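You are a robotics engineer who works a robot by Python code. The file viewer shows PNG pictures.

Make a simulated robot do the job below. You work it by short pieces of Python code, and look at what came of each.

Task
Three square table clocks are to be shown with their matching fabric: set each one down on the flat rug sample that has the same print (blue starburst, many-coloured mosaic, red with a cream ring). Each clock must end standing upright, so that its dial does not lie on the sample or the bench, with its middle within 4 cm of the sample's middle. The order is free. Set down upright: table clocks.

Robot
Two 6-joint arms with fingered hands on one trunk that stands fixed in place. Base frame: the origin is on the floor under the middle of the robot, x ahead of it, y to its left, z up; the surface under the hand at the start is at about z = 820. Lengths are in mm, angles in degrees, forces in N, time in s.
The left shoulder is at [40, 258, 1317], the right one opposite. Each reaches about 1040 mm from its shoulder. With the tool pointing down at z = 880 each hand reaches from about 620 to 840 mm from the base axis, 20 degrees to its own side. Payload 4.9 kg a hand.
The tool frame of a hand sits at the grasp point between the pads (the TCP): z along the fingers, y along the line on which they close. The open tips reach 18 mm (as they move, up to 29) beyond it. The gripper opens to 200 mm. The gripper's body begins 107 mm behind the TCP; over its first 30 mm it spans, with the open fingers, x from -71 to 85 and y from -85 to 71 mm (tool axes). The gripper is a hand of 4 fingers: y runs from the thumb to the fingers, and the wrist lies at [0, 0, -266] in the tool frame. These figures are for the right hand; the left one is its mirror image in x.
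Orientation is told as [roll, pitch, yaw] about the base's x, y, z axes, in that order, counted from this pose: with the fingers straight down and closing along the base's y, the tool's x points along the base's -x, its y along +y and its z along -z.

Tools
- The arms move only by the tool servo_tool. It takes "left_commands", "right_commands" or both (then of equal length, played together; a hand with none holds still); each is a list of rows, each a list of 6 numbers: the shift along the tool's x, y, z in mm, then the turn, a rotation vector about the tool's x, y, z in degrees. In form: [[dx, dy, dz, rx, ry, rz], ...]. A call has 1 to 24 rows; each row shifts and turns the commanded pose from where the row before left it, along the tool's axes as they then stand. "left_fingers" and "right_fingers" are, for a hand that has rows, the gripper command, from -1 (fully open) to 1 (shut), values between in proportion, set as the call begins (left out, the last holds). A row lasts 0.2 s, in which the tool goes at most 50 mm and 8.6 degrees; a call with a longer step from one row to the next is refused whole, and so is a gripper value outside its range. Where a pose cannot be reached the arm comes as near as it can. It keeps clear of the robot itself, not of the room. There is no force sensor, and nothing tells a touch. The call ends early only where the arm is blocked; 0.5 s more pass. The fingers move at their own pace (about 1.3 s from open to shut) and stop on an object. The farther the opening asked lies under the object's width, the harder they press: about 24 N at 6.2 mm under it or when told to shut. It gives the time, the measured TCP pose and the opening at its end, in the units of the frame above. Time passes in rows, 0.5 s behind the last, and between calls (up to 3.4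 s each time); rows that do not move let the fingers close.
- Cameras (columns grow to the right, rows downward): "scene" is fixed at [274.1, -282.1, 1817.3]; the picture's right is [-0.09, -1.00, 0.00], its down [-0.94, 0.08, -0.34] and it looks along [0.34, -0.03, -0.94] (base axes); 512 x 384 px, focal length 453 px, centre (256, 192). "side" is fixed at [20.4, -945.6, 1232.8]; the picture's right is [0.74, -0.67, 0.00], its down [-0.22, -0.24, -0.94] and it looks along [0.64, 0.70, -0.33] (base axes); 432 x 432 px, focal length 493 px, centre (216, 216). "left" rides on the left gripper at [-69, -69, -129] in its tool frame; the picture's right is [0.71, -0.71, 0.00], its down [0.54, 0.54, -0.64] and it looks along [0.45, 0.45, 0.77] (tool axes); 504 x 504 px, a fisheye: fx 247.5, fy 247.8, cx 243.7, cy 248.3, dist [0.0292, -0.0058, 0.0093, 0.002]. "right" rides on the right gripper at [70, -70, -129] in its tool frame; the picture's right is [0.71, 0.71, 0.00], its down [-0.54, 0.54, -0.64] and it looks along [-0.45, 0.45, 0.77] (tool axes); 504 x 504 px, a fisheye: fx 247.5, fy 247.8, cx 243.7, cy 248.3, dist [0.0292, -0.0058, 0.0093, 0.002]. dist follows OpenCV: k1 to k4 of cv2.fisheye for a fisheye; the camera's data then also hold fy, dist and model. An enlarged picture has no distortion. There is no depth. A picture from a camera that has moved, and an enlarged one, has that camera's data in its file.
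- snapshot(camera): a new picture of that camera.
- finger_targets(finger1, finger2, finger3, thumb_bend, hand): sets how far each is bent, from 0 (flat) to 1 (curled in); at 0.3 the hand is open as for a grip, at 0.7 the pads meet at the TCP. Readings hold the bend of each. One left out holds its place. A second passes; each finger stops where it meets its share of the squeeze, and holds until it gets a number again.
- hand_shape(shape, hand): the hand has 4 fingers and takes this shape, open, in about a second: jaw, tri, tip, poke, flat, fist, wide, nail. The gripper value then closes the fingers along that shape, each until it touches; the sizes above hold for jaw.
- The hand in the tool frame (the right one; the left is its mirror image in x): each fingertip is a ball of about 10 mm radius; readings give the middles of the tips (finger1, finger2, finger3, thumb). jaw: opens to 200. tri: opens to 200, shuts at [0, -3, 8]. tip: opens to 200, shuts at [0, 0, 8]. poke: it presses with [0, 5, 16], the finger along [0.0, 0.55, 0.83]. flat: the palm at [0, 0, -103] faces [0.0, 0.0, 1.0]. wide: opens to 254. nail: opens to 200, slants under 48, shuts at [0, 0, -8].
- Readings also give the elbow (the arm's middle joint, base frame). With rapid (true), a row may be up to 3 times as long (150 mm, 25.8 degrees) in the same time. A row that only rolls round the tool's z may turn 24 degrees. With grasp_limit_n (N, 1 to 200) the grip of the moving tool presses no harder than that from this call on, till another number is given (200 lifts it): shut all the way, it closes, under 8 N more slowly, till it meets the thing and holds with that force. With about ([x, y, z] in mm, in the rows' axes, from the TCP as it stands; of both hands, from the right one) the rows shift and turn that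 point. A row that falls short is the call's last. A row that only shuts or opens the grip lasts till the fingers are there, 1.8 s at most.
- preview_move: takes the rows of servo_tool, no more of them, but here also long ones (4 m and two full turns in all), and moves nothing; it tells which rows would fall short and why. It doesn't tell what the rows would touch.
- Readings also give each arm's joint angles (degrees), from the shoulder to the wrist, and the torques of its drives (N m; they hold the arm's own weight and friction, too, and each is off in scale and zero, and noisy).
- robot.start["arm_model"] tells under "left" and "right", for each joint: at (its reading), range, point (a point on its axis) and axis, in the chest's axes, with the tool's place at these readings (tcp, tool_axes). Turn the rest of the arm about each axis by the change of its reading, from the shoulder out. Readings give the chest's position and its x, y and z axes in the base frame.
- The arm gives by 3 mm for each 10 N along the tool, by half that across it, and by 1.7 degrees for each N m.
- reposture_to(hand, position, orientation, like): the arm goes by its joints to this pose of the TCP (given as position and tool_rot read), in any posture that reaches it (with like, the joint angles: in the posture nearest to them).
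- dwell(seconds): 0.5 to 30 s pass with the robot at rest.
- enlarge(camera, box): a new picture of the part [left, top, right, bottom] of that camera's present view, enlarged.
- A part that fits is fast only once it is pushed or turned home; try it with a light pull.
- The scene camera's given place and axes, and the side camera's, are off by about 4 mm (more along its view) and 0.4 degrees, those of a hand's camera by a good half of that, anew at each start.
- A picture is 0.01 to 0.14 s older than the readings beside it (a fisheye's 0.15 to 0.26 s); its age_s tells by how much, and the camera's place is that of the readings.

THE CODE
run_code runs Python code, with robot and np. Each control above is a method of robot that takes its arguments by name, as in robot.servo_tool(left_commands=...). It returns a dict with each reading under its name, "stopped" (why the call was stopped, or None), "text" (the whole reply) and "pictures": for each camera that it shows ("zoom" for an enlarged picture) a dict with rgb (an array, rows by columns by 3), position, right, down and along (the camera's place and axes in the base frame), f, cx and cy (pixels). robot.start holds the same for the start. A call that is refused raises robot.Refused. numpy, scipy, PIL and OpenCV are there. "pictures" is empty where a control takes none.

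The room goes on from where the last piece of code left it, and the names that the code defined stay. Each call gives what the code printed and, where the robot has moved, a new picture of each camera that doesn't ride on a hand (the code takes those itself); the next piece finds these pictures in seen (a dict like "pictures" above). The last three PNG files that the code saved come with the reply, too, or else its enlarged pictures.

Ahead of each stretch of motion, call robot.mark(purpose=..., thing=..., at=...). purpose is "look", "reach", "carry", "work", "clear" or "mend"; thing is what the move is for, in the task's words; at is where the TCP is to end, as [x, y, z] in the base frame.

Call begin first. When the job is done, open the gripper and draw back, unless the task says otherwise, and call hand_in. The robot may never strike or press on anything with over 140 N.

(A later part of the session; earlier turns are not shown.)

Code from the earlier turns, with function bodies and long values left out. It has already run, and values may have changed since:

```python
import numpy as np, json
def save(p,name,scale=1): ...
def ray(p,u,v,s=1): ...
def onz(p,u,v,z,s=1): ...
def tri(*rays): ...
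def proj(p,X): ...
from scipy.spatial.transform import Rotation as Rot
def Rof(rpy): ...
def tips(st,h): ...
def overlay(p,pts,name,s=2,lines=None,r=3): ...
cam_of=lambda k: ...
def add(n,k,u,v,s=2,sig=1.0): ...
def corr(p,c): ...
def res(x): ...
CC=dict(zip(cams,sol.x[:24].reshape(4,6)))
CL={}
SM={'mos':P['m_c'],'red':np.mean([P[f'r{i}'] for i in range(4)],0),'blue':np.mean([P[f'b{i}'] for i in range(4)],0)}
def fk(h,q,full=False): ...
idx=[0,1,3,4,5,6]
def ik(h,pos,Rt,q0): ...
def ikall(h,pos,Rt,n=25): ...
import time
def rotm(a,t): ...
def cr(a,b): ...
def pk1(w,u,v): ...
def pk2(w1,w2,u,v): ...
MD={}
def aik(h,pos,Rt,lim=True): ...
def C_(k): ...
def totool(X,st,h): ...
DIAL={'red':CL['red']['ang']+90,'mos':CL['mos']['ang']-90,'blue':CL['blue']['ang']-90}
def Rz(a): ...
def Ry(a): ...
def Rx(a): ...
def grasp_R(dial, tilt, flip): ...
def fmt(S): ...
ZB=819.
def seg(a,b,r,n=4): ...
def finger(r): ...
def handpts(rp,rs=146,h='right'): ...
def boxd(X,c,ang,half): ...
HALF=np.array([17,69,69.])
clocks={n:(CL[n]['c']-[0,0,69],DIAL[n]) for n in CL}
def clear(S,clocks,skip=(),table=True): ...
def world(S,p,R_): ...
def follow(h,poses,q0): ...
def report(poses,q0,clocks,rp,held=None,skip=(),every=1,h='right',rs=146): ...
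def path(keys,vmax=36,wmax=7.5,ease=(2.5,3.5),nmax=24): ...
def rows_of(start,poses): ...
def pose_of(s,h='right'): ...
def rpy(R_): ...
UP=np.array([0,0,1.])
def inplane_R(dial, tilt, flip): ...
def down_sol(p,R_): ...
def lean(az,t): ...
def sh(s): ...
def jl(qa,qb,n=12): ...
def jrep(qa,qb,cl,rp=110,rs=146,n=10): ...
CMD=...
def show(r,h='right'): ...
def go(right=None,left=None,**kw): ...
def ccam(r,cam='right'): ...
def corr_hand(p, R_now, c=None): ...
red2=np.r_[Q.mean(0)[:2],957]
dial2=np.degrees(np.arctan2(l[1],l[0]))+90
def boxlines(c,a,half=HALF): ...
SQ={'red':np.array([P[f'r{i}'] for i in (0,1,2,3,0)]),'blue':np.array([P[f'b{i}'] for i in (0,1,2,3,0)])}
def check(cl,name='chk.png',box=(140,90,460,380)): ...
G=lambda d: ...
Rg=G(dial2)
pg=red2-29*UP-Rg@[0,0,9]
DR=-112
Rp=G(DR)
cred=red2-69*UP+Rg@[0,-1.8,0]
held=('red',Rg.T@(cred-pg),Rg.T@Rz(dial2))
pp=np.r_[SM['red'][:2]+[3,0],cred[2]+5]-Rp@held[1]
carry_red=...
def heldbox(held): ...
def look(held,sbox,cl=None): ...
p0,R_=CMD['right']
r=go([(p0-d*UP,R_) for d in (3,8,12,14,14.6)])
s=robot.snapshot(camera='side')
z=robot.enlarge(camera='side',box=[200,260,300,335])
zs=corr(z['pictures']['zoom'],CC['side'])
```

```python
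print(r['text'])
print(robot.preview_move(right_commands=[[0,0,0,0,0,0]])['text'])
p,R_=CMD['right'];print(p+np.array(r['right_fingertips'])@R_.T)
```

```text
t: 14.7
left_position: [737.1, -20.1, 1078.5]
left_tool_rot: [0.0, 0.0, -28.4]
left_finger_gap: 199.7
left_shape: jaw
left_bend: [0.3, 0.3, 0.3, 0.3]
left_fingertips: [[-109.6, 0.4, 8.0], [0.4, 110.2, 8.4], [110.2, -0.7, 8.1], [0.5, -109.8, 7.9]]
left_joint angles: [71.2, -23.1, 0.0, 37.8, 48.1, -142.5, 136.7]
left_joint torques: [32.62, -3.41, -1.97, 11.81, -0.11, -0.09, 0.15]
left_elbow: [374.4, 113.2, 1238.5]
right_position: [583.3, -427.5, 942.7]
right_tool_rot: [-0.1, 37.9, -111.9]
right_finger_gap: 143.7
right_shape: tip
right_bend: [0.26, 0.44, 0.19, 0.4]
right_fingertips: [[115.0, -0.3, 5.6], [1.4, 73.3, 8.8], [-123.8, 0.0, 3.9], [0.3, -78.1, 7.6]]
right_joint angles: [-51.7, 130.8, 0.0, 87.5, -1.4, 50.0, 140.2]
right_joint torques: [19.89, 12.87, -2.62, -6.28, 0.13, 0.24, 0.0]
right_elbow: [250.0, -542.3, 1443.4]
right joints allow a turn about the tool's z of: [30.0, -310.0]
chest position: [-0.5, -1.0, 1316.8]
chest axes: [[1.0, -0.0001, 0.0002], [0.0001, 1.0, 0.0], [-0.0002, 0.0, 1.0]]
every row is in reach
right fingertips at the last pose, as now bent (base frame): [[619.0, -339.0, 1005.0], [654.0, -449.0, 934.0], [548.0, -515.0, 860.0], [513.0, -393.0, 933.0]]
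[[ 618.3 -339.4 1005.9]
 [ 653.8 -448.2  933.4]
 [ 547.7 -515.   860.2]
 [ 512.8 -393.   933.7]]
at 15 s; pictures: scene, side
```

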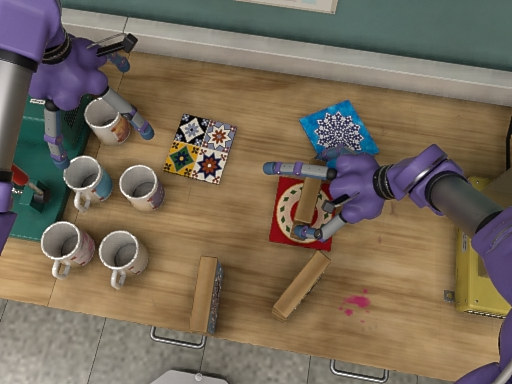

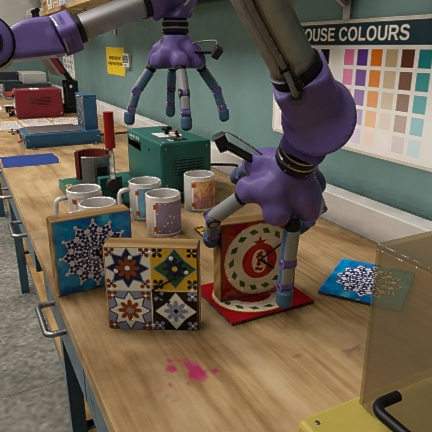

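```python
r=robot.dwell(seconds=0.5);show(r)
z=robot.enlarge(camera='side',box=[200,260,300,335]);zs=corr(z['pictures']['zoom'],CC['side'])
overlay(zs,[SM['red']],'s.png',lines=heldbox(held)+[SQ['red']])
```

```text
stopped None t 15.2
   position [583.4, -427.5, 942.6]
   tool_rot [-0.1, 37.9, -111.9]
   finger_gap 143.7
   shape tip
   bend [0.26, 0.44, 0.19, 0.4]
   fingertips [[115.0, -0.3, 5.6], [1.4, 73.3, 8.8], [-123.8, 0.0, 3.9], [0.3, -78.1, 7.6]]
   joint angles [-51.7, 130.8, 0.0, 87.4, -1.4, 50.1, 140.2]
   joint torques [20.16, 12.9, -2.48, -5.13, 0.12, 0.25, 0.0]
   cmd [ 583.3 -426.8  939.5] [   0.   38. -112.]
at 15 s; pictures: scene, side, s.png
```

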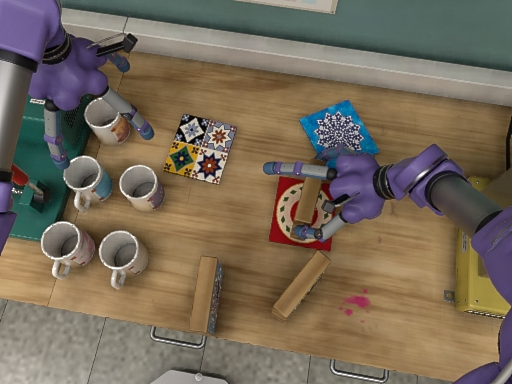

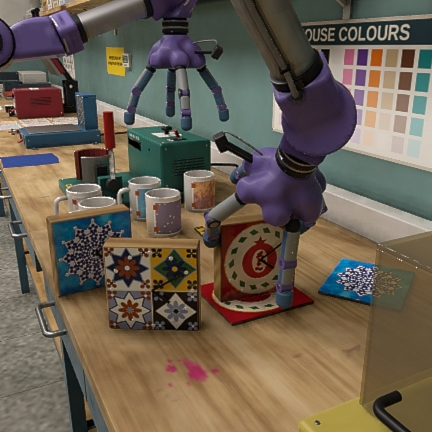

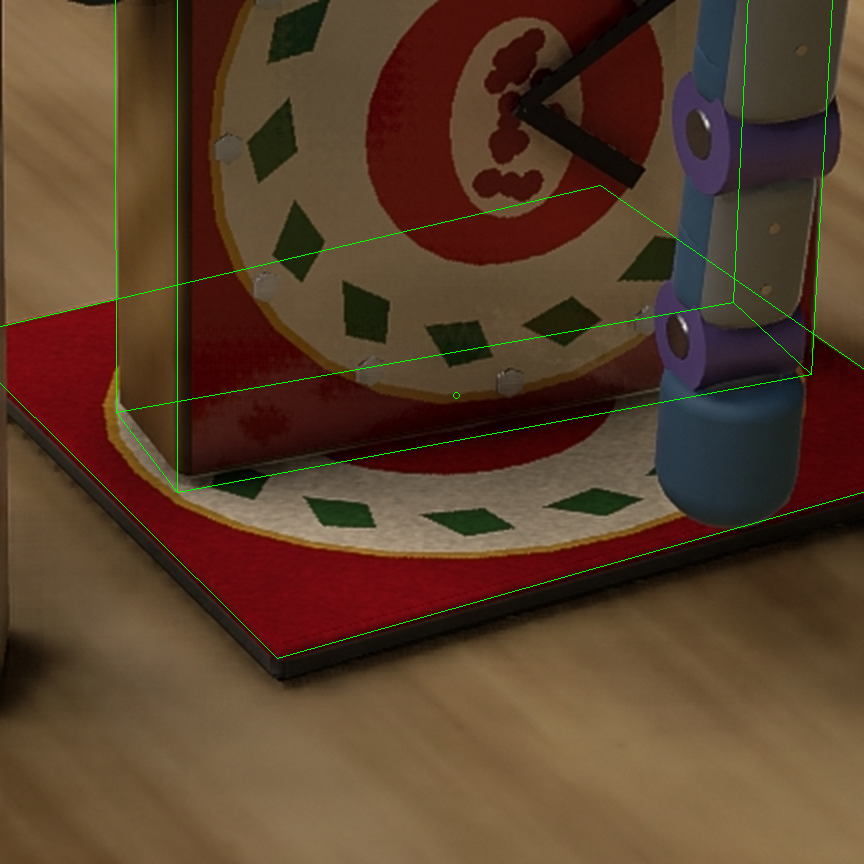

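```python
from scipy.optimize import minimize
p,R_=CMD['right'];c=p+R_@held[1];clocks['red']=(np.r_[c[:2],825+69],DR);print(clocks)
def ffk(h,q):
    m=MD[h];Rm=np.eye(3);t=np.zeros(3);d=np.radians(q-m['at'])
    for i,pt in ((0,m['S']),(1,m['S']),(3,m['E']),(4,m['W']),(5,m['W']),(6,m['W'])):
        Ri=rotm(m['ax'][i],d[i]);t=t+Rm@(pt-Ri@pt);Rm=Rm@Ri
    Rt=Rm@m['Rt'];return Rm@m['W']+t-Rt@m['off'],Rt
Rgm=grasp_R(DIAL['mos'],0,0);pgm=CL['mos']['c']-29*UP-Rgm@[0,0,8]
Hs=handpts(100,144)[::2];H_=handpts(100,144)
def cmin(p,R_,H=H_):
    X=H[:,:3]@R_.T+p
    return min((boxd(X,c,a,HALF)-H[:,3]).min() for c,a in clocks.values())
def ang(A,B): return np.degrees(np.arccos(np.clip((np.trace(A.T@B)-1)/2,-1,1)))
p_rel,R_rel=CMD['right'];rg=MD['right']['rg']
def cost(x,verbose=False):
    qa=np.zeros(7);qb=np.zeros(7);qa[idx]=x[:6];qb[idx]=x[6:]
    ps=[ffk('right',qa+(qb-qa)*t) for t in np.linspace(0,1,13)];a,b=ps[0][0],ps[-1][0]
    al=[(p_rel+50*UP,R_rel)]+ps+[(pgm+50*UP,Rgm)]
    L=sum(np.hypot(np.linalg.norm(al[i+1][0]-al[i][0]),3*ang(al[i][1],al[i+1][1]))*(1.15 if i in(0,len(al)-2) else 1) for i in range(len(al)-1))
    dev=max(np.linalg.norm(p-a-np.clip((p-a)@(b-a)/((b-a)@(b-a)),0,1)*(b-a)) for p,_ in ps)
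    cm=min(cmin(*s) for s in ps);sink=min(a[2],b[2])-min(p[2] for p,_ in ps)
    mg=min(np.minimum(q-rg[:,0],rg[:,1]-q)[idx].min() for q in(qa,qb))
    pen=20*max(0,60-cm)+5*max(0,dev-150)+10*max(0,sink-25)+30*max(0,11-mg)+20*max(0,28-qa[5])+20*max(0,118-qa[1])+20*max(0,qb[1]-62)
    if verbose: print('L',L,'dev',dev,'clear',cm,'sink',sink,'mg',mg,'\n',qa,qb,'\n',a,rpy(ps[0][1]),b,rpy(ps[-1][1]))
    return L+pen
x0=np.array([-30,128,90,-20,50,150, 15,55,128,125,-140,145.])
t0=time.time();so=minimize(cost,x0,method='Powell',options=dict(maxfev=2500,xtol=.5));print(time.time()-t0);cost(so.x,True)
so=minimize(cost,so.x,method='Nelder-Mead',options=dict(maxfev=2500,adaptive=True));print(time.time()-t0);cost(so.x,True)
```

```text
{'red': (array([ 583.8, -421. ,  894. ]), -112), 'mos': (array([ 401.6, -382.3,  887.9]), np.float64(-135.0392053432775)), 'blue': (array([ 400.9, -196. ,  887.7]), np.float64(-101.5784041819138))}
15.880990028381348
L 806.4844121168157 dev 75.65584110804595 clear 60.00013374439713 sink 0.0 mg 11.29240706214432 
 [-26.4 123.5   0.  102.4 -10.2  28.1 160.7] [  1.7  61.    0.  132.7  58.7 -79.1 106.6] 
 [ 652.3 -396.2 1107. ] [  25.3   42.3 -104.2] [ 604.2 -364.7 1109.5] [  44.    35.2 -119.4]
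28.134926080703735
L 759.9564398982071 dev 83.8059240897762 clear 60.00268024969276 sink 0.0 mg 11.004062048583762 
 [-26.9 118.2   0.  102.8 -21.1  27.9 160.4] [ -1.4  62.    0.  133.   63.3 -84.2 107.5] 
 [ 635.4 -411.7 1073.7] [ 28.4  38.5 -98.3] [ 576.9 -368.9 1066. ] [  37.2   30.  -123.3]
at 15 s; pictures: none, as the robot has not moved
```

```python
def cost2(x):
    qb=np.zeros(7);qb[idx]=x[6:];qa=np.zeros(7);qa[idx]=x[:6]
    return cost(x)+0.25*np.linalg.norm(ffk('right',qb)[0]-pgm)+0.25*np.linalg.norm(ffk('right',qa)[0]-p_rel)
so2=minimize(cost2,so.x,method='Nelder-Mead',options=dict(maxfev=3000,adaptive=True));cost(so2.x,True)
qa=np.zeros(7);qb=np.zeros(7);qa[idx]=so2.x[:6];qb[idx]=so2.x[6:]
A=ffk('right',qa);B=ffk('right',qb)
back=path([(p_rel,R_rel),(p_rel+60*UP,R_rel),(p_rel+100*UP+[8,0,0],R_rel),A],vmax=30,wmax=6.5,ease=(2.5,2.5))
print('back');q=report(back,r['right_joint angles'],clocks,97,rs=140)
print('repo');jrep(qa,qb,clocks,97,144)
def jkeys(qa,qb,n): return [ffk('right',qa+(qb-qa)*t) for t in np.linspace(0,1,n)]
qpre=down_sol(pgm+85*UP,Rgm)[0]
desc=path(jkeys(qb,qpre,5)+[(pgm+45*UP,Rgm),(pgm,Rgm)],vmax=30,wmax=6.5)
print('desc');q=report(desc,qb,clocks,97,rs=144)
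```

```text
L 718.5791286096861 dev 54.30698109399394 clear 60.04971326544073 sink 0.0 mg 11.170347148878392 
 [-30.1 123.7   0.  101.1 -13.3  28.  158.1] [ -7.1  53.8   0.  132.8  35.  -77.3 118.4] 
 [ 643.7 -411.2 1069.2] [  25.2   37.6 -101.6] [ 601.5 -406.3 1068.8] [  50.2   39.5 -129.4]
back
 0 [ 583 -427  945] q[-51 130  88  -2  50 141] m15 hand red:11 mos:17
 1 [ 584 -427  961] q[-48 129  89  -5  50 144] m18 hand red:14 mos:24
 2 [ 586 -426  987] q[-44 128  90 -11  51 148] m19 hand red:17 mos:41
 3 [ 593 -425 1013] q[-40 127  92 -14  50 152] m20 hand red:31 mos:60
 4 [ 604 -422 1035] q[-36 126  94 -16  47 155] m17 hand red:44 mos:80
 5 [ 618 -419 1051] q[-33 125  97 -17  41 157] m15 hand red:52 mos:98
 6 [ 632 -415 1062] q[-31 124  99 -16  34 159] m13 hand red:58 mos:112
 7 [ 641 -412 1068] q[-30 124 101 -14  30 158] m14 hand red:60 mos:119
 8 [ 644 -411 1069] q[-30 124 101 -13  28 158] m14 hand red:58 mos:122
repo
0.0 [ 644. -411. 1069.] z [0.53, 0.45, -0.72] dev 0 red:61
0.1 [ 657. -418. 1077.] z [0.66, 0.43, -0.62] dev 17 red:61
0.2 [ 667. -427. 1085.] z [0.77, 0.37, -0.52] dev 32 red:66
0.3 [ 672. -438. 1091.] z [0.85, 0.29, -0.44] dev 44 red:70
0.4 [ 672. -447. 1094.] z [0.9, 0.2, -0.38] dev 52 red:70
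0.5 [ 668. -453. 1093.] z [0.93, 0.1, -0.34] dev 54 red:69
0.6 [ 660. -456. 1090.] z [0.94, 0.01, -0.34] dev 52 red:65
0.7 [ 648. -452. 1084.] z [0.93, -0.07, -0.35] dev 44 red:62
0.8 [ 634. -443. 1078.] z [0.91, -0.13, -0.39] dev 34 red:60
0.9 [ 619. -427. 1072.] z [0.88, -0.16, -0.44] dev 19 red:62
1.0 [ 601. -406. 1069.] z [0.85, -0.17, -0.49] dev 0 red:60
desc
 0 [ 599 -406 1066] q[ -7  54 133  37 -78 119] m11 hand red:60 mos:69
 1 [ 590 -405 1057] q[ -7  55 133  41 -82 120] m11 hand mos:58 red:61
 2 [ 576 -403 1044] q[ -6  57 133  50 -87 122] m11 hand mos:39 red:56
 3 [ 560 -400 1032] q[ -5  58 133  58 -92 124] m11 hand mos:24 red:51
 4 [ 543 -398 1021] q[ -4  59 133  66 -98 126] m11 hand mos:15 red:53
 5 [ 525 -394 1012] q[  -2   60  132   74 -103  128] m12 hand mos:24 red:64
 6 [ 505 -391 1007] q[  -1   60  132   82 -109  129] m12 hand mos:39 red:66
 7 [ 484 -388 1004] q[   0   61  132   91 -115  131] m12 hand mos:54 red:60
 8 [ 464 -385 1004] q[   1   61  131  100 -122  133] m13 hand mos:39 red:57
 9 [ 443 -383 1007] q[   2   62  131  109 -128  135] m13 hand mos:28 red:57
10 [ 424 -382 1011] q[   4   62  131  118 -135  137] m13 hand mos:30 red:58
11 [ 406 -382 1002] q[   3   61  130  124 -142  138] m14 hand mos:32 red:54
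12 [ 402 -382  973] q[   0   58  129  119 -141  135] m15 hand mos:17 red:47
13 [ 402 -382  953] q[  -2   55  128  115 -140  132] m16 hand mos:16 red:45
14 [ 402 -382  940] q[  -3   53  128  112 -140  130] m16 hand mos:15 red:45
15 [ 402 -382  936] q[  -3   53  128  111 -140  130] m16 hand mos:13 red:45
at 15 s; pictures: none, as the robot has not moved
```

```python
qpre=down_sol(pgm+75*UP,Rgm)[0]
q_up=follow('right',[(p_rel+80*UP,R_rel)],r['right_joint angles'])[0][0]
def cost3(x,verbose=False):
    qa=np.zeros(7);qb=np.zeros(7);qa[idx]=x[:6];qb[idx]=x[6:]
    ps=jkeys(qa,qb,11);a,b=ps[0][0],ps[-1][0];p1=jkeys(q_up,qa,4);p2=jkeys(qb,qpre,7)
    al=p1+ps[1:]+p2[1:]
    L=sum(np.hypot(np.linalg.norm(al[i+1][0]-al[i][0]),3*ang(al[i][1],al[i+1][1])) for i in range(len(al)-1))
    dev=max(np.linalg.norm(p-a-np.clip((p-a)@(b-a)/((b-a)@(b-a)),0,1)*(b-a)) for p,_ in ps)
    cm=min(cmin(*s) for s in ps);c2=min(cmin(*s) for s in p2[:-1]);sink=min(a[2],b[2])-min(p[2] for p,_ in ps)
    mg=min(np.minimum(q-rg[:,0],rg[:,1]-q)[idx].min() for q in(qa,qb))
    pen=20*max(0,65-cm)+20*max(0,42-c2)+5*max(0,dev-150)+10*max(0,sink-20)+30*max(0,11-mg)+20*max(0,32-qa[5])+20*max(0,118-qa[1])+20*max(0,qb[1]-60)
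    if verbose: print('L',L,'dev',dev,'clear',cm,c2,'sink',sink,'mg',mg,'\n',qa,qb,'\n',a,rpy(ps[0][1]),b,rpy(ps[-1][1]))
    return L+pen+0.5*np.linalg.norm(b-pgm)+0.2*np.linalg.norm(a-p_rel)
best=None
for x0 in [np.array([-28,124,98,-15,40,158, 15,58,132,110,-125,145.]),so.x]:
    s_=minimize(cost3,x0,method='Nelder-Mead',options=dict(maxfev=1800,adaptive=True,initial_simplex=np.vstack([x0,x0+8*np.eye(12)])));print(s_.fun);cost3(s_.x,True)
    if best is None or s_.fun<best.fun: best=s_
```

```text
967.5025858009798
L 824.9374812725891 dev 135.93398287967707 clear 65.00183334778936 45.37081542521514 sink 0.0 mg 11.024972379479607 
 [-30.6 118.    0.   97.8 -10.6  32.1 161. ] [  16.4   59.7    0.   132.9   98.9 -122.1  148.6] 
 [ 642.6 -435.1 1063.1] [  16.9   46.  -114.9] [ 529.3 -370.7 1127. ] [  12.4   29.2 -157.2]
922.8959776135841
L 768.8649546325714 dev 114.51754448597758 clear 65.05906224881502 42.00568198836189 sink 0.0 mg 11.008067442368173 
 [-29.4 120.3   0.   96.1 -19.8  40.7 159.6] [  7.8  60.    0.  133.   80.1 -90.2 102.9] 
 [ 627.6 -435.4 1071.8] [  16.7   40.7 -106.8] [ 571.8 -322.1 1111.9] [  31.4   33.  -117.7]
at 15 s; pictures: none, as the robot has not moved
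```

```python
qa=np.zeros(7);qb=np.zeros(7);qa[idx]=best.x[:6];qb[idx]=best.x[6:]
A=ffk('right',qa);B=ffk('right',qb)
back=path([(p_rel,R_rel),(p_rel+55*UP,R_rel),(p_rel+95*UP+[6,0,0],R_rel),A],vmax=28,wmax=6.5,ease=(2.5,2.5))
print('back');q=report(back,r['right_joint angles'],clocks,97,rs=140)
print('repo');jrep(qa,qb,clocks,97,144)
desc=path(jkeys(qb,qpre,6)+[(pgm+40*UP,Rgm),(pgm,Rgm)],vmax=32,wmax=6.5)
print('desc');q=report(desc,qb,clocks,97,rs=144)
Lc=CMD['left'];Le=(np.array([765,110,1145.]),lean(180,8)@Lc[1])
lback=path([Lc,(Lc[0]+[8,25,50],lean(180,4)@Lc[1]),Le],vmax=24,ease=(2.5,2.5))
for (p,R_),(q,mg) in zip(lback,follow('left',lback,r['left_joint angles'])):
    S=world(handpts(110,110,'left'),p,R_);print(p,q[idx],round(mg),'lever',(np.linalg.norm(S[:,:3]-[650,150,1070],axis=1)-S[:,3]-15).min().round(),'wall',clear(S,{})['wall'].round())
print(len(back),len(lback))
print(robot.preview_move(right_commands=rows_of(CMD['right'],back))['text'])
print(robot.preview_move(left_commands=rows_of(Lc,lback))['text'])
```

```text
back
 0 [ 583 -427  945] q[-51 130  88  -2  50 141] m15 hand red:11 mos:18
 1 [ 584 -427  961] q[-48 129  89  -6  50 144] m18 hand red:14 mos:24
 2 [ 586 -427  988] q[-44 128  90 -11  51 148] m19 hand red:17 mos:41
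 3 [ 592 -428 1015] q[-40 126  91 -15  51 152] m20 hand red:33 mos:60
 4 [ 602 -430 1039] q[-36 124  93 -18  49 155] m17 hand red:50 mos:81
 5 [ 616 -433 1059] q[-32 122  95 -19  45 158] m14 hand red:63 mos:100
 6 [ 625 -435 1069] q[-30 121  96 -20  42 159] m13 hand red:68 mos:111
 7 [ 628 -435 1072] q[-29 120  96 -20  41 160] m12 hand red:70 mos:115
repo
0.0 [ 628. -435. 1072.] z [0.46, 0.51, -0.73] dev 0 red:70
0.1 [ 659. -434. 1101.] z [0.64, 0.5, -0.58] dev 43 red:72
0.2 [ 682. -443. 1128.] z [0.79, 0.42, -0.45] dev 79 red:86
0.3 [ 695. -457. 1148.] z [0.88, 0.31, -0.36] dev 104 red:104
0.4 [ 697. -469. 1156.] z [0.93, 0.19, -0.32] dev 115 red:113
0.5 [ 691. -474. 1154.] z [0.94, 0.08, -0.33] dev 111 red:109
0.6 [ 678. -466. 1143.] z [0.92, 0.02, -0.39] dev 93 red:97
0.7 [ 659. -445. 1129.] z [0.88, -0.0, -0.47] dev 66 red:85
0.8 [ 634. -411. 1117.] z [0.82, 0.03, -0.57] dev 41 red:73
0.9 [ 605. -368. 1111.] z [0.75, 0.09, -0.65] dev 18 red:65
1.0 [ 572. -322. 1112.] z [0.68, 0.17, -0.72] dev 0 red:70
desc
 0 [ 569 -323 1109] q[  8  60 133  81 -91 104] m11 hand red:68 mos:82
 1 [ 559 -325 1099] q[  8  61 133  84 -94 106] m11 hand red:65 mos:70
 2 [ 542 -330 1083] q[  7  61 133  88 -99 109] m11 hand mos:57 red:70
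 3 [ 524 -335 1068] q[   7   61  132   93 -104  113] m12 hand mos:48 blue:75
 4 [ 505 -340 1055] q[   7   61  132   98 -110  116] m12 hand mos:45 blue:72
 5 [ 486 -346 1043] q[   6   61  132  103 -116  120] m12 hand mos:51 blue:73
 6 [ 465 -353 1032] q[   6   61  131  108 -122  124] m13 hand red:61 mos:64
 7 [ 445 -361 1024] q[   5   61  131  114 -128  129] m13 hand mos:49 red:50
 8 [ 424 -371 1017] q[   5   62  131  120 -136  134] m13 hand mos:41 red:48
 9 [ 406 -380 1002] q[   3   61  130  124 -142  137] m14 hand mos:33 red:51
10 [ 402 -382  973] q[   0   58  129  119 -141  135] m15 hand mos:17 red:47
11 [ 402 -382  953] q[  -2   55  128  115 -140  132] m16 hand mos:16 red:45
12 [ 402 -382  940] q[  -3   53  128  112 -140  130] m16 hand mos:15 red:45
13 [ 402 -382  936] q[  -3   53  128  111 -140  130] m16 hand mos:13 red:45
[ 737.8  -17.4 1082.2] [  71.   -23.    38.6   48.5 -143.3  137.1] 0 lever 89.0 wall 198.0
[ 740.    -9.5 1093.4] [  70.6  -22.7   41.1   50.  -145.8  138.3] 0 lever 81.0 wall 198.0
[ 744.1    7.4 1108.8] [  69.9  -21.7   45.    52.5 -149.6  139.7] 1 lever 67.0 wall 198.0
[ 748.4   26.9 1120.7] [  69.3  -20.4   48.3   54.9 -152.7  140.5] 3 lever 52.0 wall 199.0
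[ 752.8   47.9 1129.6] [  68.7  -18.9   51.1   57.1 -155.3  141. ] 4 lever 39.0 wall 201.0
[ 757.2   69.7 1136.5] [  68.2  -17.2   53.5   59.1 -157.2  141. ] 6 lever 30.0 wall 202.0
[ 761.5   92.  1141.7] [  67.8  -15.4   55.5   60.8 -158.5  140.5] 6 lever 27.0 wall 204.0
[ 764.1  105.5 1144.2] [  67.6  -14.2   56.5   61.7 -159.   140. ] 5 lever 30.0 wall 205.0
[ 765.  110. 1145.] [  67.5  -13.8   56.8   61.9 -159.1  139.8] 5 lever 32.0 wall 205.0
8 9
every row is in reach
right fingertips at the last pose, as now bent (base frame): [[655.0, -349.0, 1142.0], [695.0, -464.0, 1083.0], [602.0, -523.0, 988.0], [564.0, -396.0, 1049.0]]
every row is in reach
left fingertips at the last pose, as now bent (base frame): [[862.0, 58.0, 1150.0], [818.0, 207.0, 1144.0], [670.0, 162.0, 1123.0], [714.0, 13.0, 1130.0]]
at 15 s; pictures: scene, side
```

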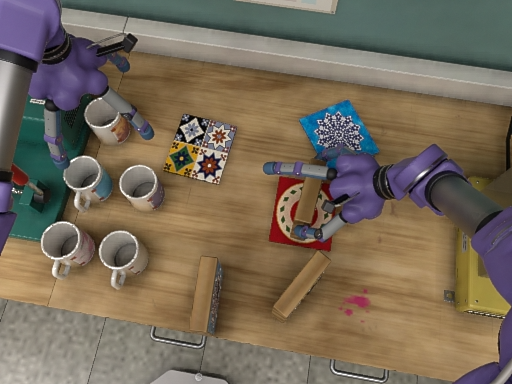

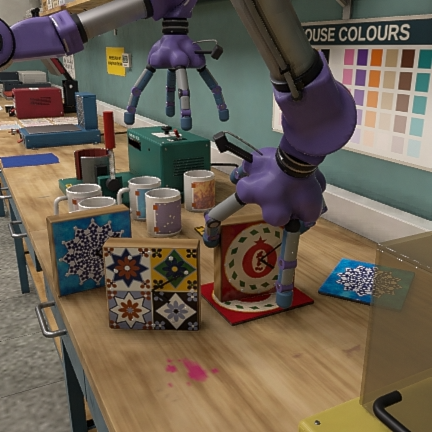

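```python
Le=(np.array([790,105,1148.]),lean(180,6)@Lc[1])
lback=path([Lc,(Lc[0]+[14,25,50],lean(180,4)@Lc[1]),Le],vmax=28,ease=(2.5,2.5))
for (p,R_),(q,mg) in zip(lback,follow('left',lback,r['left_joint angles'])):
    S=world(handpts(110,110,'left'),p,R_);lv=(np.linalg.norm(S[:,:3]-[650,150,1070],axis=1)-S[:,3]-15).min();assert lv>35 and mg>-0.5,(lv,mg)
robot.mark(purpose='clear',thing='red table clock',at=A[0].round().tolist())
r=go([CMD['right']]+back,[CMD['left']]+lback,right_fingers=-0.78)
check(clocks)
zs=corr(robot.enlarge(camera='side',box=[40,140,340,400])['pictures']['zoom'],CC['side'])
overlay(zs,np.array(list(SM.values())),'s.png',lines=sum([boxlines(*v) for v in clocks.values()],[]))
```

```text
stopped None t 18.6
   position [628.5, -436.3, 1072.4]
   tool_rot [16.9, 40.9, -106.6]
   finger_gap 179.2
   shape tip
   bend [0.0, 0.34, 0.0, 0.34]
   fingertips [[146.0, 0.6, -12.6], [-0.1, 98.7, 7.7], [-144.7, 0.8, -11.9], [-0.1, -98.6, 7.5]]
   joint angles [-29.6, 120.3, 0.0, 96.0, -19.2, 40.8, 158.9]
   joint torques [18.22, 18.85, -2.42, -5.29, 0.48, 0.12, -0.09]
   cmd [ 627.6 -435.4 1071.8] [  16.7   40.7 -106.8]
stopped None t 18.6
   position [789.4, 105.2, 1147.9]
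   tool_rot [2.9, -5.3, -28.6]
   finger_gap 199.7
   shape jaw
   bend [0.3, 0.3, 0.3, 0.3]
   fingertips [[-109.6, 0.4, 8.0], [0.4, 110.2, 8.4], [110.2, -0.7, 8.1], [0.5, -109.8, 7.9]]
   joint angles [75.5, -12.7, 0.0, 41.6, 53.3, -145.4, 129.7]
   joint torques [34.13, -1.86, -0.93, 10.81, -0.11, 0.0, 0.27]
   cmd [ 790.  105. 1148.] [  2.9  -5.3 -28.5]
at 19 s; pictures: scene, side, chk.png, s.png
```

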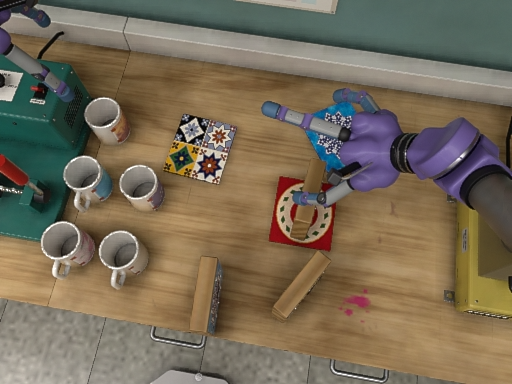

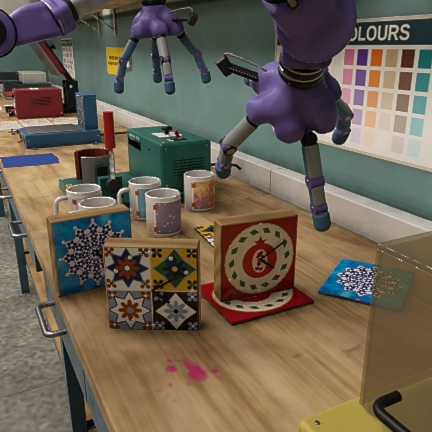

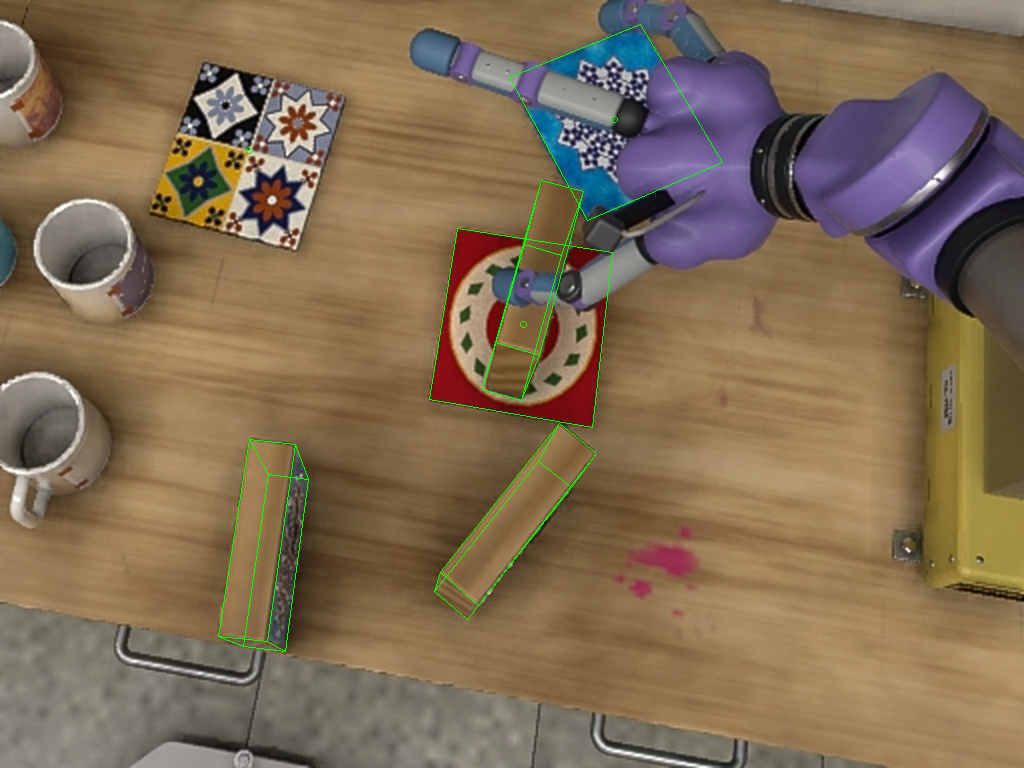

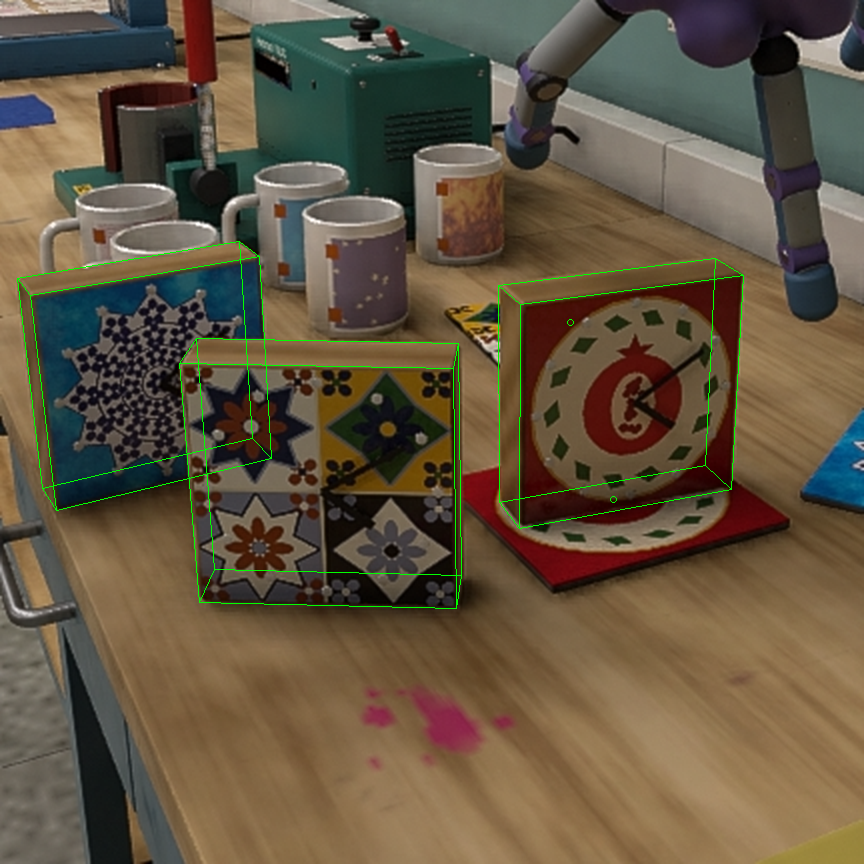

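```python
heldm=('mos',Rgm.T@(clocks['mos'][0]-pgm),Rgm.T@Rz(DIAL['mos']))
def K(x,y,z,dial,t,az=-165): return (np.array([x,y,z],float),lean(az,t)@grasp_R(dial,0,0))
DM=-110.5
Rpm=grasp_R(DM,0,0);ppm=np.r_[SM['mos'][:2],clocks['mos'][0][2]+6.5]-Rpm@heldm[1]
qgm=down_sol(pgm,Rgm)[0]
def mk(x):
    k=x.reshape(-1,6)
    return [(pgm,Rgm),(pgm+40*UP,Rgm)]+[K(*a) for a in k]+[(ppm+55*UP,Rpm),(ppm+14*UP,Rpm)]
x0=np.array([[425,-355,998,-115,9,-165],[490,-305,1000,-85,24,-160],[600,-250,1000,-85,26,-165],[720,-205,1000,-102,10,-170]],float).ravel()
ps=path(mk(x0),vmax=32,wmax=7)
q=report(ps,qgm,clocks,77,heldm,rs=125)
```

```text
0 [ 402 -382  942] q[  -3   54  128  112 -140  131] m16 hand red:47 blue:60 | load red:51 low 6
 1 [ 404 -380  960] q[  -1   56  129  115 -140  131] m15 hand red:43 blue:56 | load red:47 low 24
 2 [ 411 -372  979] q[   0   57  131  115 -138  126] m13 hand red:31 blue:47 | load red:33 low 40
 3 [ 420 -363  988] q[   1   57  132  113 -136  119] m12 hand red:24 blue:42 | load red:23 low 46
 4 [ 429 -354  993] q[   2   56  133  110 -134  112] m11 hand red:25 blue:41 | load red:16 low 48
 5 [ 440 -345  996] q[   2   53  134  106 -132  104] m10 hand red:29 blue:43 | load red:4 low 48
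 6 [ 453 -334  998] q[   3   50  134  103 -132   96] m10 hand red:39 blue:45 | load red:15 low 48
 7 [ 468 -323  999] q[   4   45  133   99 -133   89] m11 hand blue:47 red:58 | load red:36 low 47
 8 [ 488 -310 1000] q[   5   38  132   95 -135   81] m12 hand red:30 blue:48 | load blue:51 low 46
 9 [ 513 -295 1000] q[   8   29  130   90 -140   75] m14 hand red:13 blue:57 | load blue:45 low 45
10 [ 541 -280 1000] q[  12   19  126   85 -145   70] m18 hand red:14 blue:45 | load blue:42 low 45
11 [ 569 -267 1000] q[  16   12  122   80 -148   67] m16 hand red:16 blue:41 | load blue:50 low 45
12 [ 597 -254 1000] q[  20    6  116   74 -149   65] m15 hand red:29 blue:50 | load blue:71 low 45
13 [ 626 -242 1000] q[  25    1  110   69 -151   66] m13 hand red:46 blue:59 | load blue:95 low 46
14 [ 654 -230 1000] q[  30   -2  102   65 -151   68] m13 hand blue:46 red:62 | load mugs:95 low 48
15 [ 681 -220 1000] q[  35   -4   93   62 -151   71] m13 hand blue:38 red:79 | load mugs:82 low 49
16 [ 707 -211  999] q[  42   -5   83   60 -151   74] m13 hand blue:51 mugs:89 | load mugs:71 low 52
17 [ 732 -203  998] q[  48   -5   71   57 -148   77] m16 hand blue:81 mugs:90 | load mugs:63 low 55
18 [ 756 -196  991] q[  56   -6   57   52 -142   77] m17 hand mugs:83 blue:120 | load mugs:60 low 52
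19 [ 768 -193  974] q[  59   -6   47   48 -135   75] m17 hand mugs:69 red:129 | load mugs:60 low 38
20 [ 770 -193  961] q[  60   -6   45   45 -132   73] m17 hand mugs:59 bench:121 | load mugs:60 low 25
21 [ 770 -193  956] q[  60   -6   44   45 -131   72] m17 hand mugs:56 bench:116 | load mugs:60 low 20
at 19 s; pictures: none, as the robot has not moved
```

```python
from scipy.interpolate import BSpline
def samp(keys,n=26):
    Pk=np.array([k[0] for k in keys],float);m=len(keys);deg=min(3,m-1)
    q=[Rot.from_matrix(k[1]).as_quat() for k in keys]
    for i in range(1,m):
        if q[i]@q[i-1]<0:q[i]=-q[i]
    V=BSpline(np.r_[[0]*deg,np.linspace(0,1,m-deg+1),[1]*deg],np.c_[Pk,q],deg)(np.linspace(0,1,n))
    return list(zip(V[:,:3],Rot.from_quat(V[:,3:]).as_matrix()))
EDGE=np.array([(x,y,z) for x in(-17,17) for y in(-69,69) for z in np.linspace(-69,69,8)]+[(x,y,z) for x in(-17,17) for y in np.linspace(-55,55,7) for z in(-69,69)])
Hc=handpts(77,128)
def dsol(p,R_):
    S=[s for s in aik('right',p,R_,False) if -60<s[0][1]<90 and s[0][5]<0];return S[0] if S else None
def pcost(ps,held,target=32,verbose=False,H=Hc,j2max=64):
    pen=0;L=0;ch=[];mgs=[];others={n:v for n,v in clocks.items() if n!=held[0]}
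    for i,(p,R_) in enumerate(ps):
        X=H[:,:3]@R_.T+p;M=R_@held[2];cc=p+R_@held[1];Y=EDGE@M.T+cc;d=1e3
        for c,a in others.values():
            d=min(d,(boxd(X,c,a,HALF)-H[:,3]).min(),boxd(Y,c,a,HALF).min(),boxd((EDGE@Rz(a).T+c-cc)@M,np.zeros(3),0,HALF).min())
        ch.append(d);pen+=3*max(0,target-d)**1.5
        s=dsol(p,R_)
        if s is None: pen+=800;mgs.append(-99)
        else: mgs.append(s[1]);pen+=10*max(0,10-s[1])**1.3+5*max(0,s[0][1]-j2max)
        if min(np.linalg.norm((p-ps[0][0])[:2]),np.linalg.norm((p-ps[-1][0])[:2]))>30: pen+=3*max(0,32-(Y[:,2].min()-ZB))
        if i: L+=np.hypot(np.linalg.norm(p-ps[i-1][0]),4*ang(R_,ps[i-1][1]))
    if verbose: print('L',L,'clear',min(ch),'margin',min(mgs))
    return L+pen
x0=np.array([[405,-362,1005,-105,4,-165],[470,-305,1010,-72,22,-155],[600,-250,1010,-80,26,-165],[720,-205,1005,-102,10,-170]],float).ravel()
f=lambda x:pcost(samp(mk(x)),heldm)
t0=time.time();step=np.tile([12,12,12,10,4,15],4)
sm_=minimize(f,x0,method='Nelder-Mead',options=dict(maxfev=1300,adaptive=True,initial_simplex=np.vstack([x0,x0+np.diag(step)])))
print(time.time()-t0,sm_.fun,sm_.x.reshape(-1,6));pcost(samp(mk(sm_.x),60),heldm,verbose=True)
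```

```text
66.44824147224426 614.7421132195758 [[ 392.3 -325.8  997.3 -116.8    5.6 -154.5]
 [ 499.4 -308.1 1033.9  -93.5   19.1 -137.3]
 [ 594.1 -279.  1025.9 -101.2   28.9 -174.6]
 [ 727.7 -227.1 1017.  -103.9   13.3 -140.4]]
L 615.7454417229128 clear 31.81398015882011 margin 9.994252085570906
at 19 s; pictures: none, as the robot has not moved
```

```python
carry_m=path(mk(sm_.x),vmax=32,wmax=7)
q=report(carry_m,qgm,clocks,77,heldm,rs=125)
print([ (np.degrees(np.arcsin((R_@heldm[2])[2,0])).round(),np.degrees(np.arcsin((R_@heldm[2])[2,1])).round()) for p,R_ in carry_m])
jrep(np.array(r['right_joint angles']),qb,clocks,97,144)
```

```text
0 [ 402 -382  942] q[  -3   54  128  112 -140  131] m16 hand red:47 blue:60 | load red:52 low 6
 1 [ 401 -378  960] q[  -1   56  129  116 -141  132] m15 hand red:45 blue:53 | load red:50 low 24
 2 [ 402 -362  981] q[   1   55  132  119 -143  131] m12 hand blue:38 red:40 | load red:47 low 43
 3 [ 406 -347  992] q[   2   53  134  120 -146  128] m10 hand blue:35 red:41 | load red:46 low 52
 4 [ 416 -333 1001] q[   4   50  134  121 -148  123] m10 hand red:42 blue:45 | load red:42 low 59
 5 [ 433 -324 1009] q[   6   47  133  120 -149  117] m11 hand red:46 blue:58 | load red:32 low 65
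 6 [ 455 -316 1017] q[   9   43  131  118 -150  110] m13 hand red:60 blue:71 | load red:38 low 71
 7 [ 482 -310 1024] q[  12   39  129  116 -150  103] m14 hand red:54 blue:76 | load blue:38 low 75
 8 [ 511 -303 1028] q[  15   33  127  110 -152   98] m12 hand red:34 blue:67 | load blue:34 low 77
 9 [ 541 -295 1029] q[  17   25  125  102 -153   93] m11 hand red:31 blue:56 | load blue:46 low 76
10 [ 571 -285 1028] q[  19   17  121   91 -154   88] m10 hand red:32 blue:57 | load blue:66 low 74
11 [ 601 -275 1026] q[  22   11  117   82 -153   84] m11 hand red:31 blue:68 | load blue:90 low 71
12 [ 631 -264 1024] q[  27    6  110   77 -153   82] m11 hand red:36 blue:85 | load blue:114 low 70
13 [ 660 -253 1021] q[  32    3  102   74 -153   81] m11 hand red:49 blue:63 | load mugs:103 low 69
14 [ 688 -241 1018] q[  37    1   93   72 -153   82] m11 hand blue:56 red:65 | load mugs:88 low 68
15 [ 715 -228 1014] q[  44   -1   82   68 -152   81] m12 hand blue:67 red:83 | load mugs:76 low 67
16 [ 739 -214 1007] q[  50   -3   70   62 -148   80] m16 hand blue:92 mugs:103 | load mugs:68 low 64
17 [ 760 -200  993] q[  56   -5   56   54 -142   78] m18 hand mugs:88 red:121 | load mugs:62 low 55
18 [ 768 -194  974] q[  60   -5   47   48 -135   75] m18 hand mugs:71 red:128 | load mugs:61 low 38
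19 [ 770 -193  961] q[  60   -6   45   45 -132   73] m17 hand mugs:59 bench:121 | load mugs:60 low 25
20 [ 770 -193  956] q[  60   -6   44   45 -131   72] m17 hand mugs:56 bench:116 | load mugs:60 low 20
[(np.float64(-0.0), np.float64(0.0)), (np.float64(-0.0), np.float64(0.0)), (np.float64(-2.0), np.float64(1.0)), (np.float64(-4.0), np.float64(3.0)), (np.float64(-6.0), np.float64(4.0)), (np.float64(-8.0), np.float64(6.0)), (np.float64(-10.0), np.float64(9.0)), (np.float64(-11.0), np.float64(12.0)), (np.float64(-11.0), np.float64(15.0)), (np.float64(-11.0), np.float64(19.0)), (np.float64(-10.0), np.float64(21.0)), (np.float64(-9.0), np.float64(22.0)), (np.float64(-9.0), np.float64(20.0)), (np.float64(-9.0), np.float64(17.0)), (np.float64(-9.0), np.float64(13.0)), (np.float64(-8.0), np.float64(9.0)), (np.float64(-6.0), np.float64(5.0)), (np.float64(-2.0), np.float64(2.0)), (np.float64(-0.0), np.float64(0.0)), (np.float64(-0.0), np.float64(0.0)), (np.float64(0.0), np.float64(0.0))]
0.0 [ 628. -435. 1071.] z [0.46, 0.52, -0.72] dev 0 red:69
0.1 [ 659. -434. 1100.] z [0.64, 0.5, -0.58] dev 43 red:71
0.2 [ 682. -443. 1127.] z [0.79, 0.42, -0.45] dev 78 red:86
0.3 [ 694. -457. 1146.] z [0.88, 0.31, -0.36] dev 103 red:104
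0.4 [ 697. -469. 1155.] z [0.93, 0.19, -0.32] dev 114 red:112
0.5 [ 691. -474. 1152.] z [0.94, 0.08, -0.33] dev 110 red:108
0.6 [ 678. -466. 1142.] z [0.92, 0.02, -0.39] dev 92 red:97
0.7 [ 658. -445. 1128.] z [0.88, 0.0, -0.48] dev 65 red:85
0.8 [ 634. -411. 1116.] z [0.82, 0.03, -0.57] dev 41 red:72
0.9 [ 605. -368. 1110.] z [0.75, 0.09, -0.65] dev 18 red:65
1.0 [ 572. -322. 1112.] z [0.68, 0.17, -0.72] dev 0 red:70
at 19 s; pictures: none, as the robot has not moved
```

```python
robot.mark(purpose='reach',thing='mosaic table clock',at=pgm.round().tolist())
r=robot.reposture_to(hand='right',position=[float(v) for v in B[0]],orientation=[float(v) for v in rpy(B[1])],like=[float(v) for v in qb])
CMD['right']=B;show(r);print(qb)
check(clocks)
ph=robot.snapshot(camera='right')['pictures']['right']
overlay(corr_hand(ph,CMD['right'][1]),np.array(list(SM.values())),'h.png',lines=sum([boxlines(*v) for v in clocks.values()],[]))
print(robot.preview_move(right_commands=rows_of(CMD['right'],desc))['text']);print(pgm+np.array(r['right_fingertips'])@Rgm.T)
print(robot.preview_move(right_commands=rows_of(CMD['right'],desc[1::2]+carry_m[1::2]+carry_m[-1:]))['text'])
```

```text
stopped None t 23.2
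   position [571.6, -321.2, 1112.4]
   tool_rot [31.6, 33.0, -117.5]
   finger_gap 179.2
   shape tip
   bend [0.0, 0.34, 0.0, 0.34]
   fingertips [[146.0, 0.6, -12.6], [-0.1, 98.7, 7.7], [-144.7, 0.8, -11.9], [-0.1, -98.6, 7.5]]
   joint angles [-12.7, 120.1, 0.0, 133.1, 65.1, -32.0, 124.2]
   joint torques [14.1, 14.8, -1.86, -3.9, -0.91, 0.12, 0.15]
   cmd [ 571.8 -322.1 1111.9] [  31.4   33.  -117.7]
[  7.8  60.    0.  133.   80.1 -90.2 102.9]
every row is in reach
right fingertips at the last pose, as now bent (base frame): [[505.0, -279.0, 949.0], [472.0, -452.0, 928.0], [300.0, -484.0, 948.0], [332.0, -312.0, 928.0]]
[[ 505.3 -279.6  948.5]
 [ 471.2 -452.2  928.2]
 [ 299.7 -485.1  947.8]
 [ 331.8 -312.6  928.4]]
right hand would fall short: row 12, 13, 14, 15, 16, 17, 18 (row 12: joint 2 at its end (1 is at the shoulder); short by 38.0 mm and 5.0 degrees; another posture of the arm reaches the last pose)
right fingertips at the last pose, as now bent (base frame): [[821.0, -56.0, 969.0], [863.0, -227.0, 948.0], [720.0, -328.0, 968.0], [677.0, -158.0, 948.0]]
at 23 s; pictures: scene, side, chk.png, h.png
```

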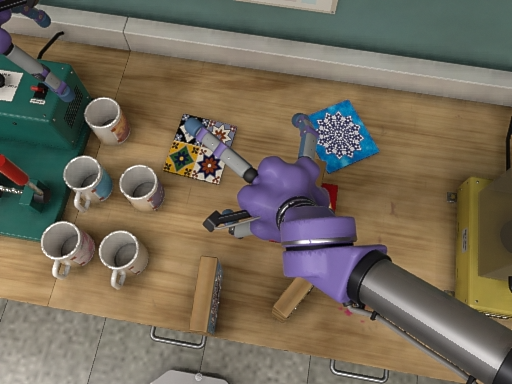

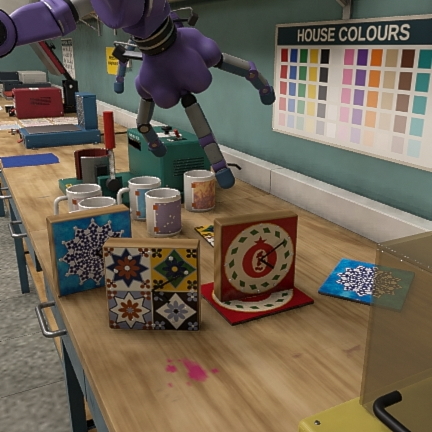

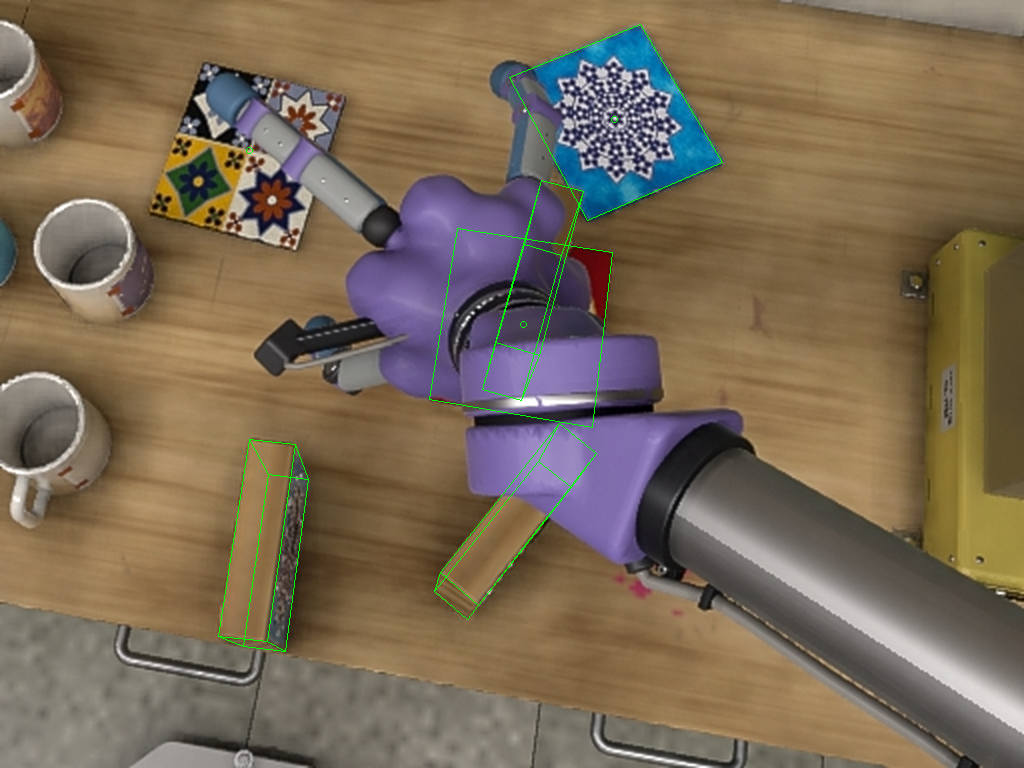

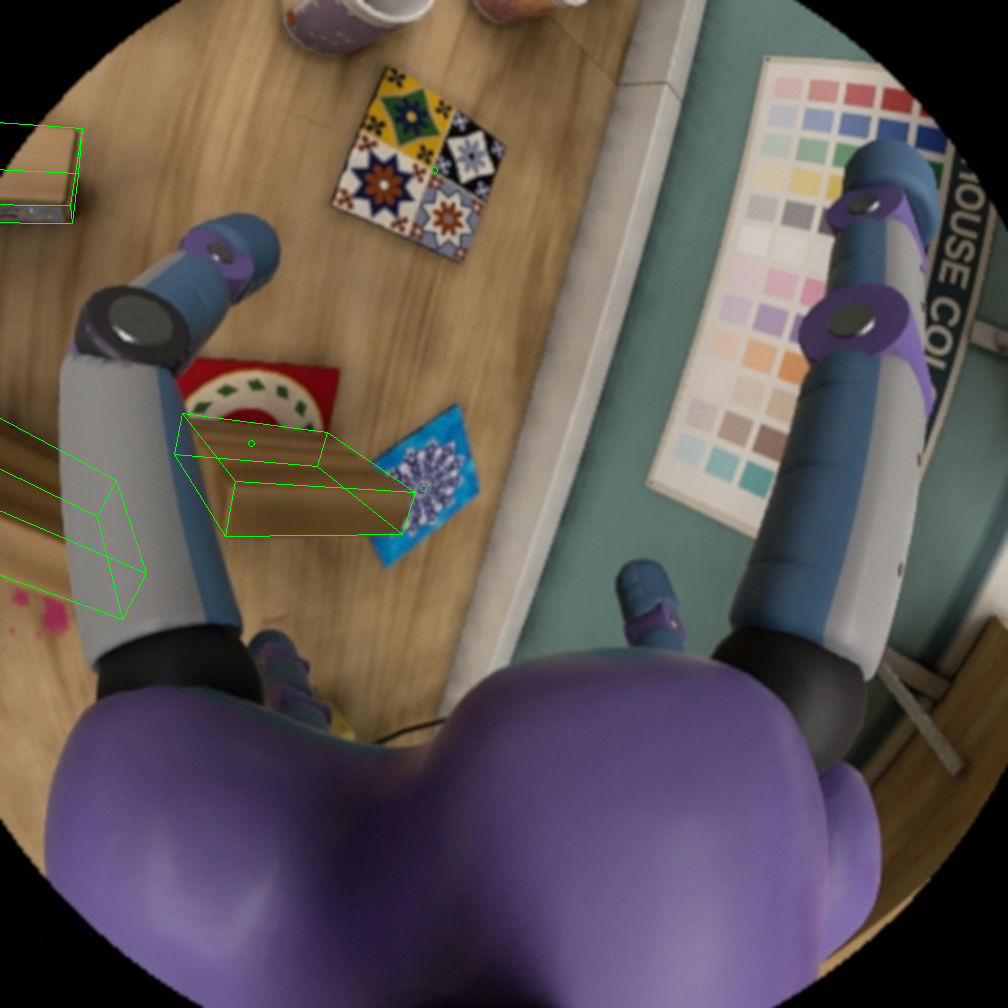

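```python
print(r['text'])
print(aik('right',*B,False))
help(robot.reposture_to)
```

```text
t: 23.2
left_position: [789.4, 105.5, 1147.8]
left_tool_rot: [2.9, -5.2, -28.6]
left_finger_gap: 199.7
left_shape: jaw
left_bend: [0.3, 0.3, 0.3, 0.3]
left_fingertips: [[-109.6, 0.4, 8.0], [0.4, 110.2, 8.4], [110.2, -0.7, 8.1], [0.5, -109.8, 7.9]]
left_joint angles: [75.5, -12.8, 0.0, 41.6, 53.3, -145.4, 129.7]
left_joint torques: [34.93, -2.24, 0.13, 11.38, 0.11, 0.05, 0.22]
left_elbow: [401.3, 175.0, 1257.5]
right_position: [571.6, -321.2, 1112.4]
right_tool_rot: [31.6, 33.0, -117.5]
right_finger_gap: 179.2
right_shape: tip
right_bend: [0.0, 0.34, 0.0, 0.34]
right_fingertips: [[146.0, 0.6, -12.6], [-0.1, 98.7, 7.7], [-144.7, 0.8, -11.9], [-0.1, -98.6, 7.5]]
right_joint angles: [-12.7, 120.1, 0.0, 133.1, 65.1, -32.0, 124.2]
right_joint torques: [14.1, 14.8, -1.86, -3.9, -0.91, 0.12, 0.15]
right_elbow: [112.7, -579.1, 1492.2]
chest position: [-0.2, -0.7, 1316.8]
chest axes: [[1.0, 0.0001, -0.0001], [-0.0001, 1.0, -0.0003], [0.0001, 0.0003, 1.0]]
[(array([  7.8,  60. ,   0. , 133. ,  80.1, -90.2, 102.9]), np.float64(11.008067442368201)), (array([   7.8,   60. ,    0. ,  133. , -153.2,   90.2, -130.5]), np.float64(10.761385432988106)), (array([-12.8, 120.1,   0. , 133. ,  65.3, -31.9, 124. ]), np.float64(11.008067442368201)), (array([ -12.8,  120.1,    0. ,  133. , -131. ,   32. ,  -72.3]), np.float64(11.008067442368201))]
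Help on function call in module __main__:

call(**given)
at 23 s; pictures: none, as the robot has not moved
```

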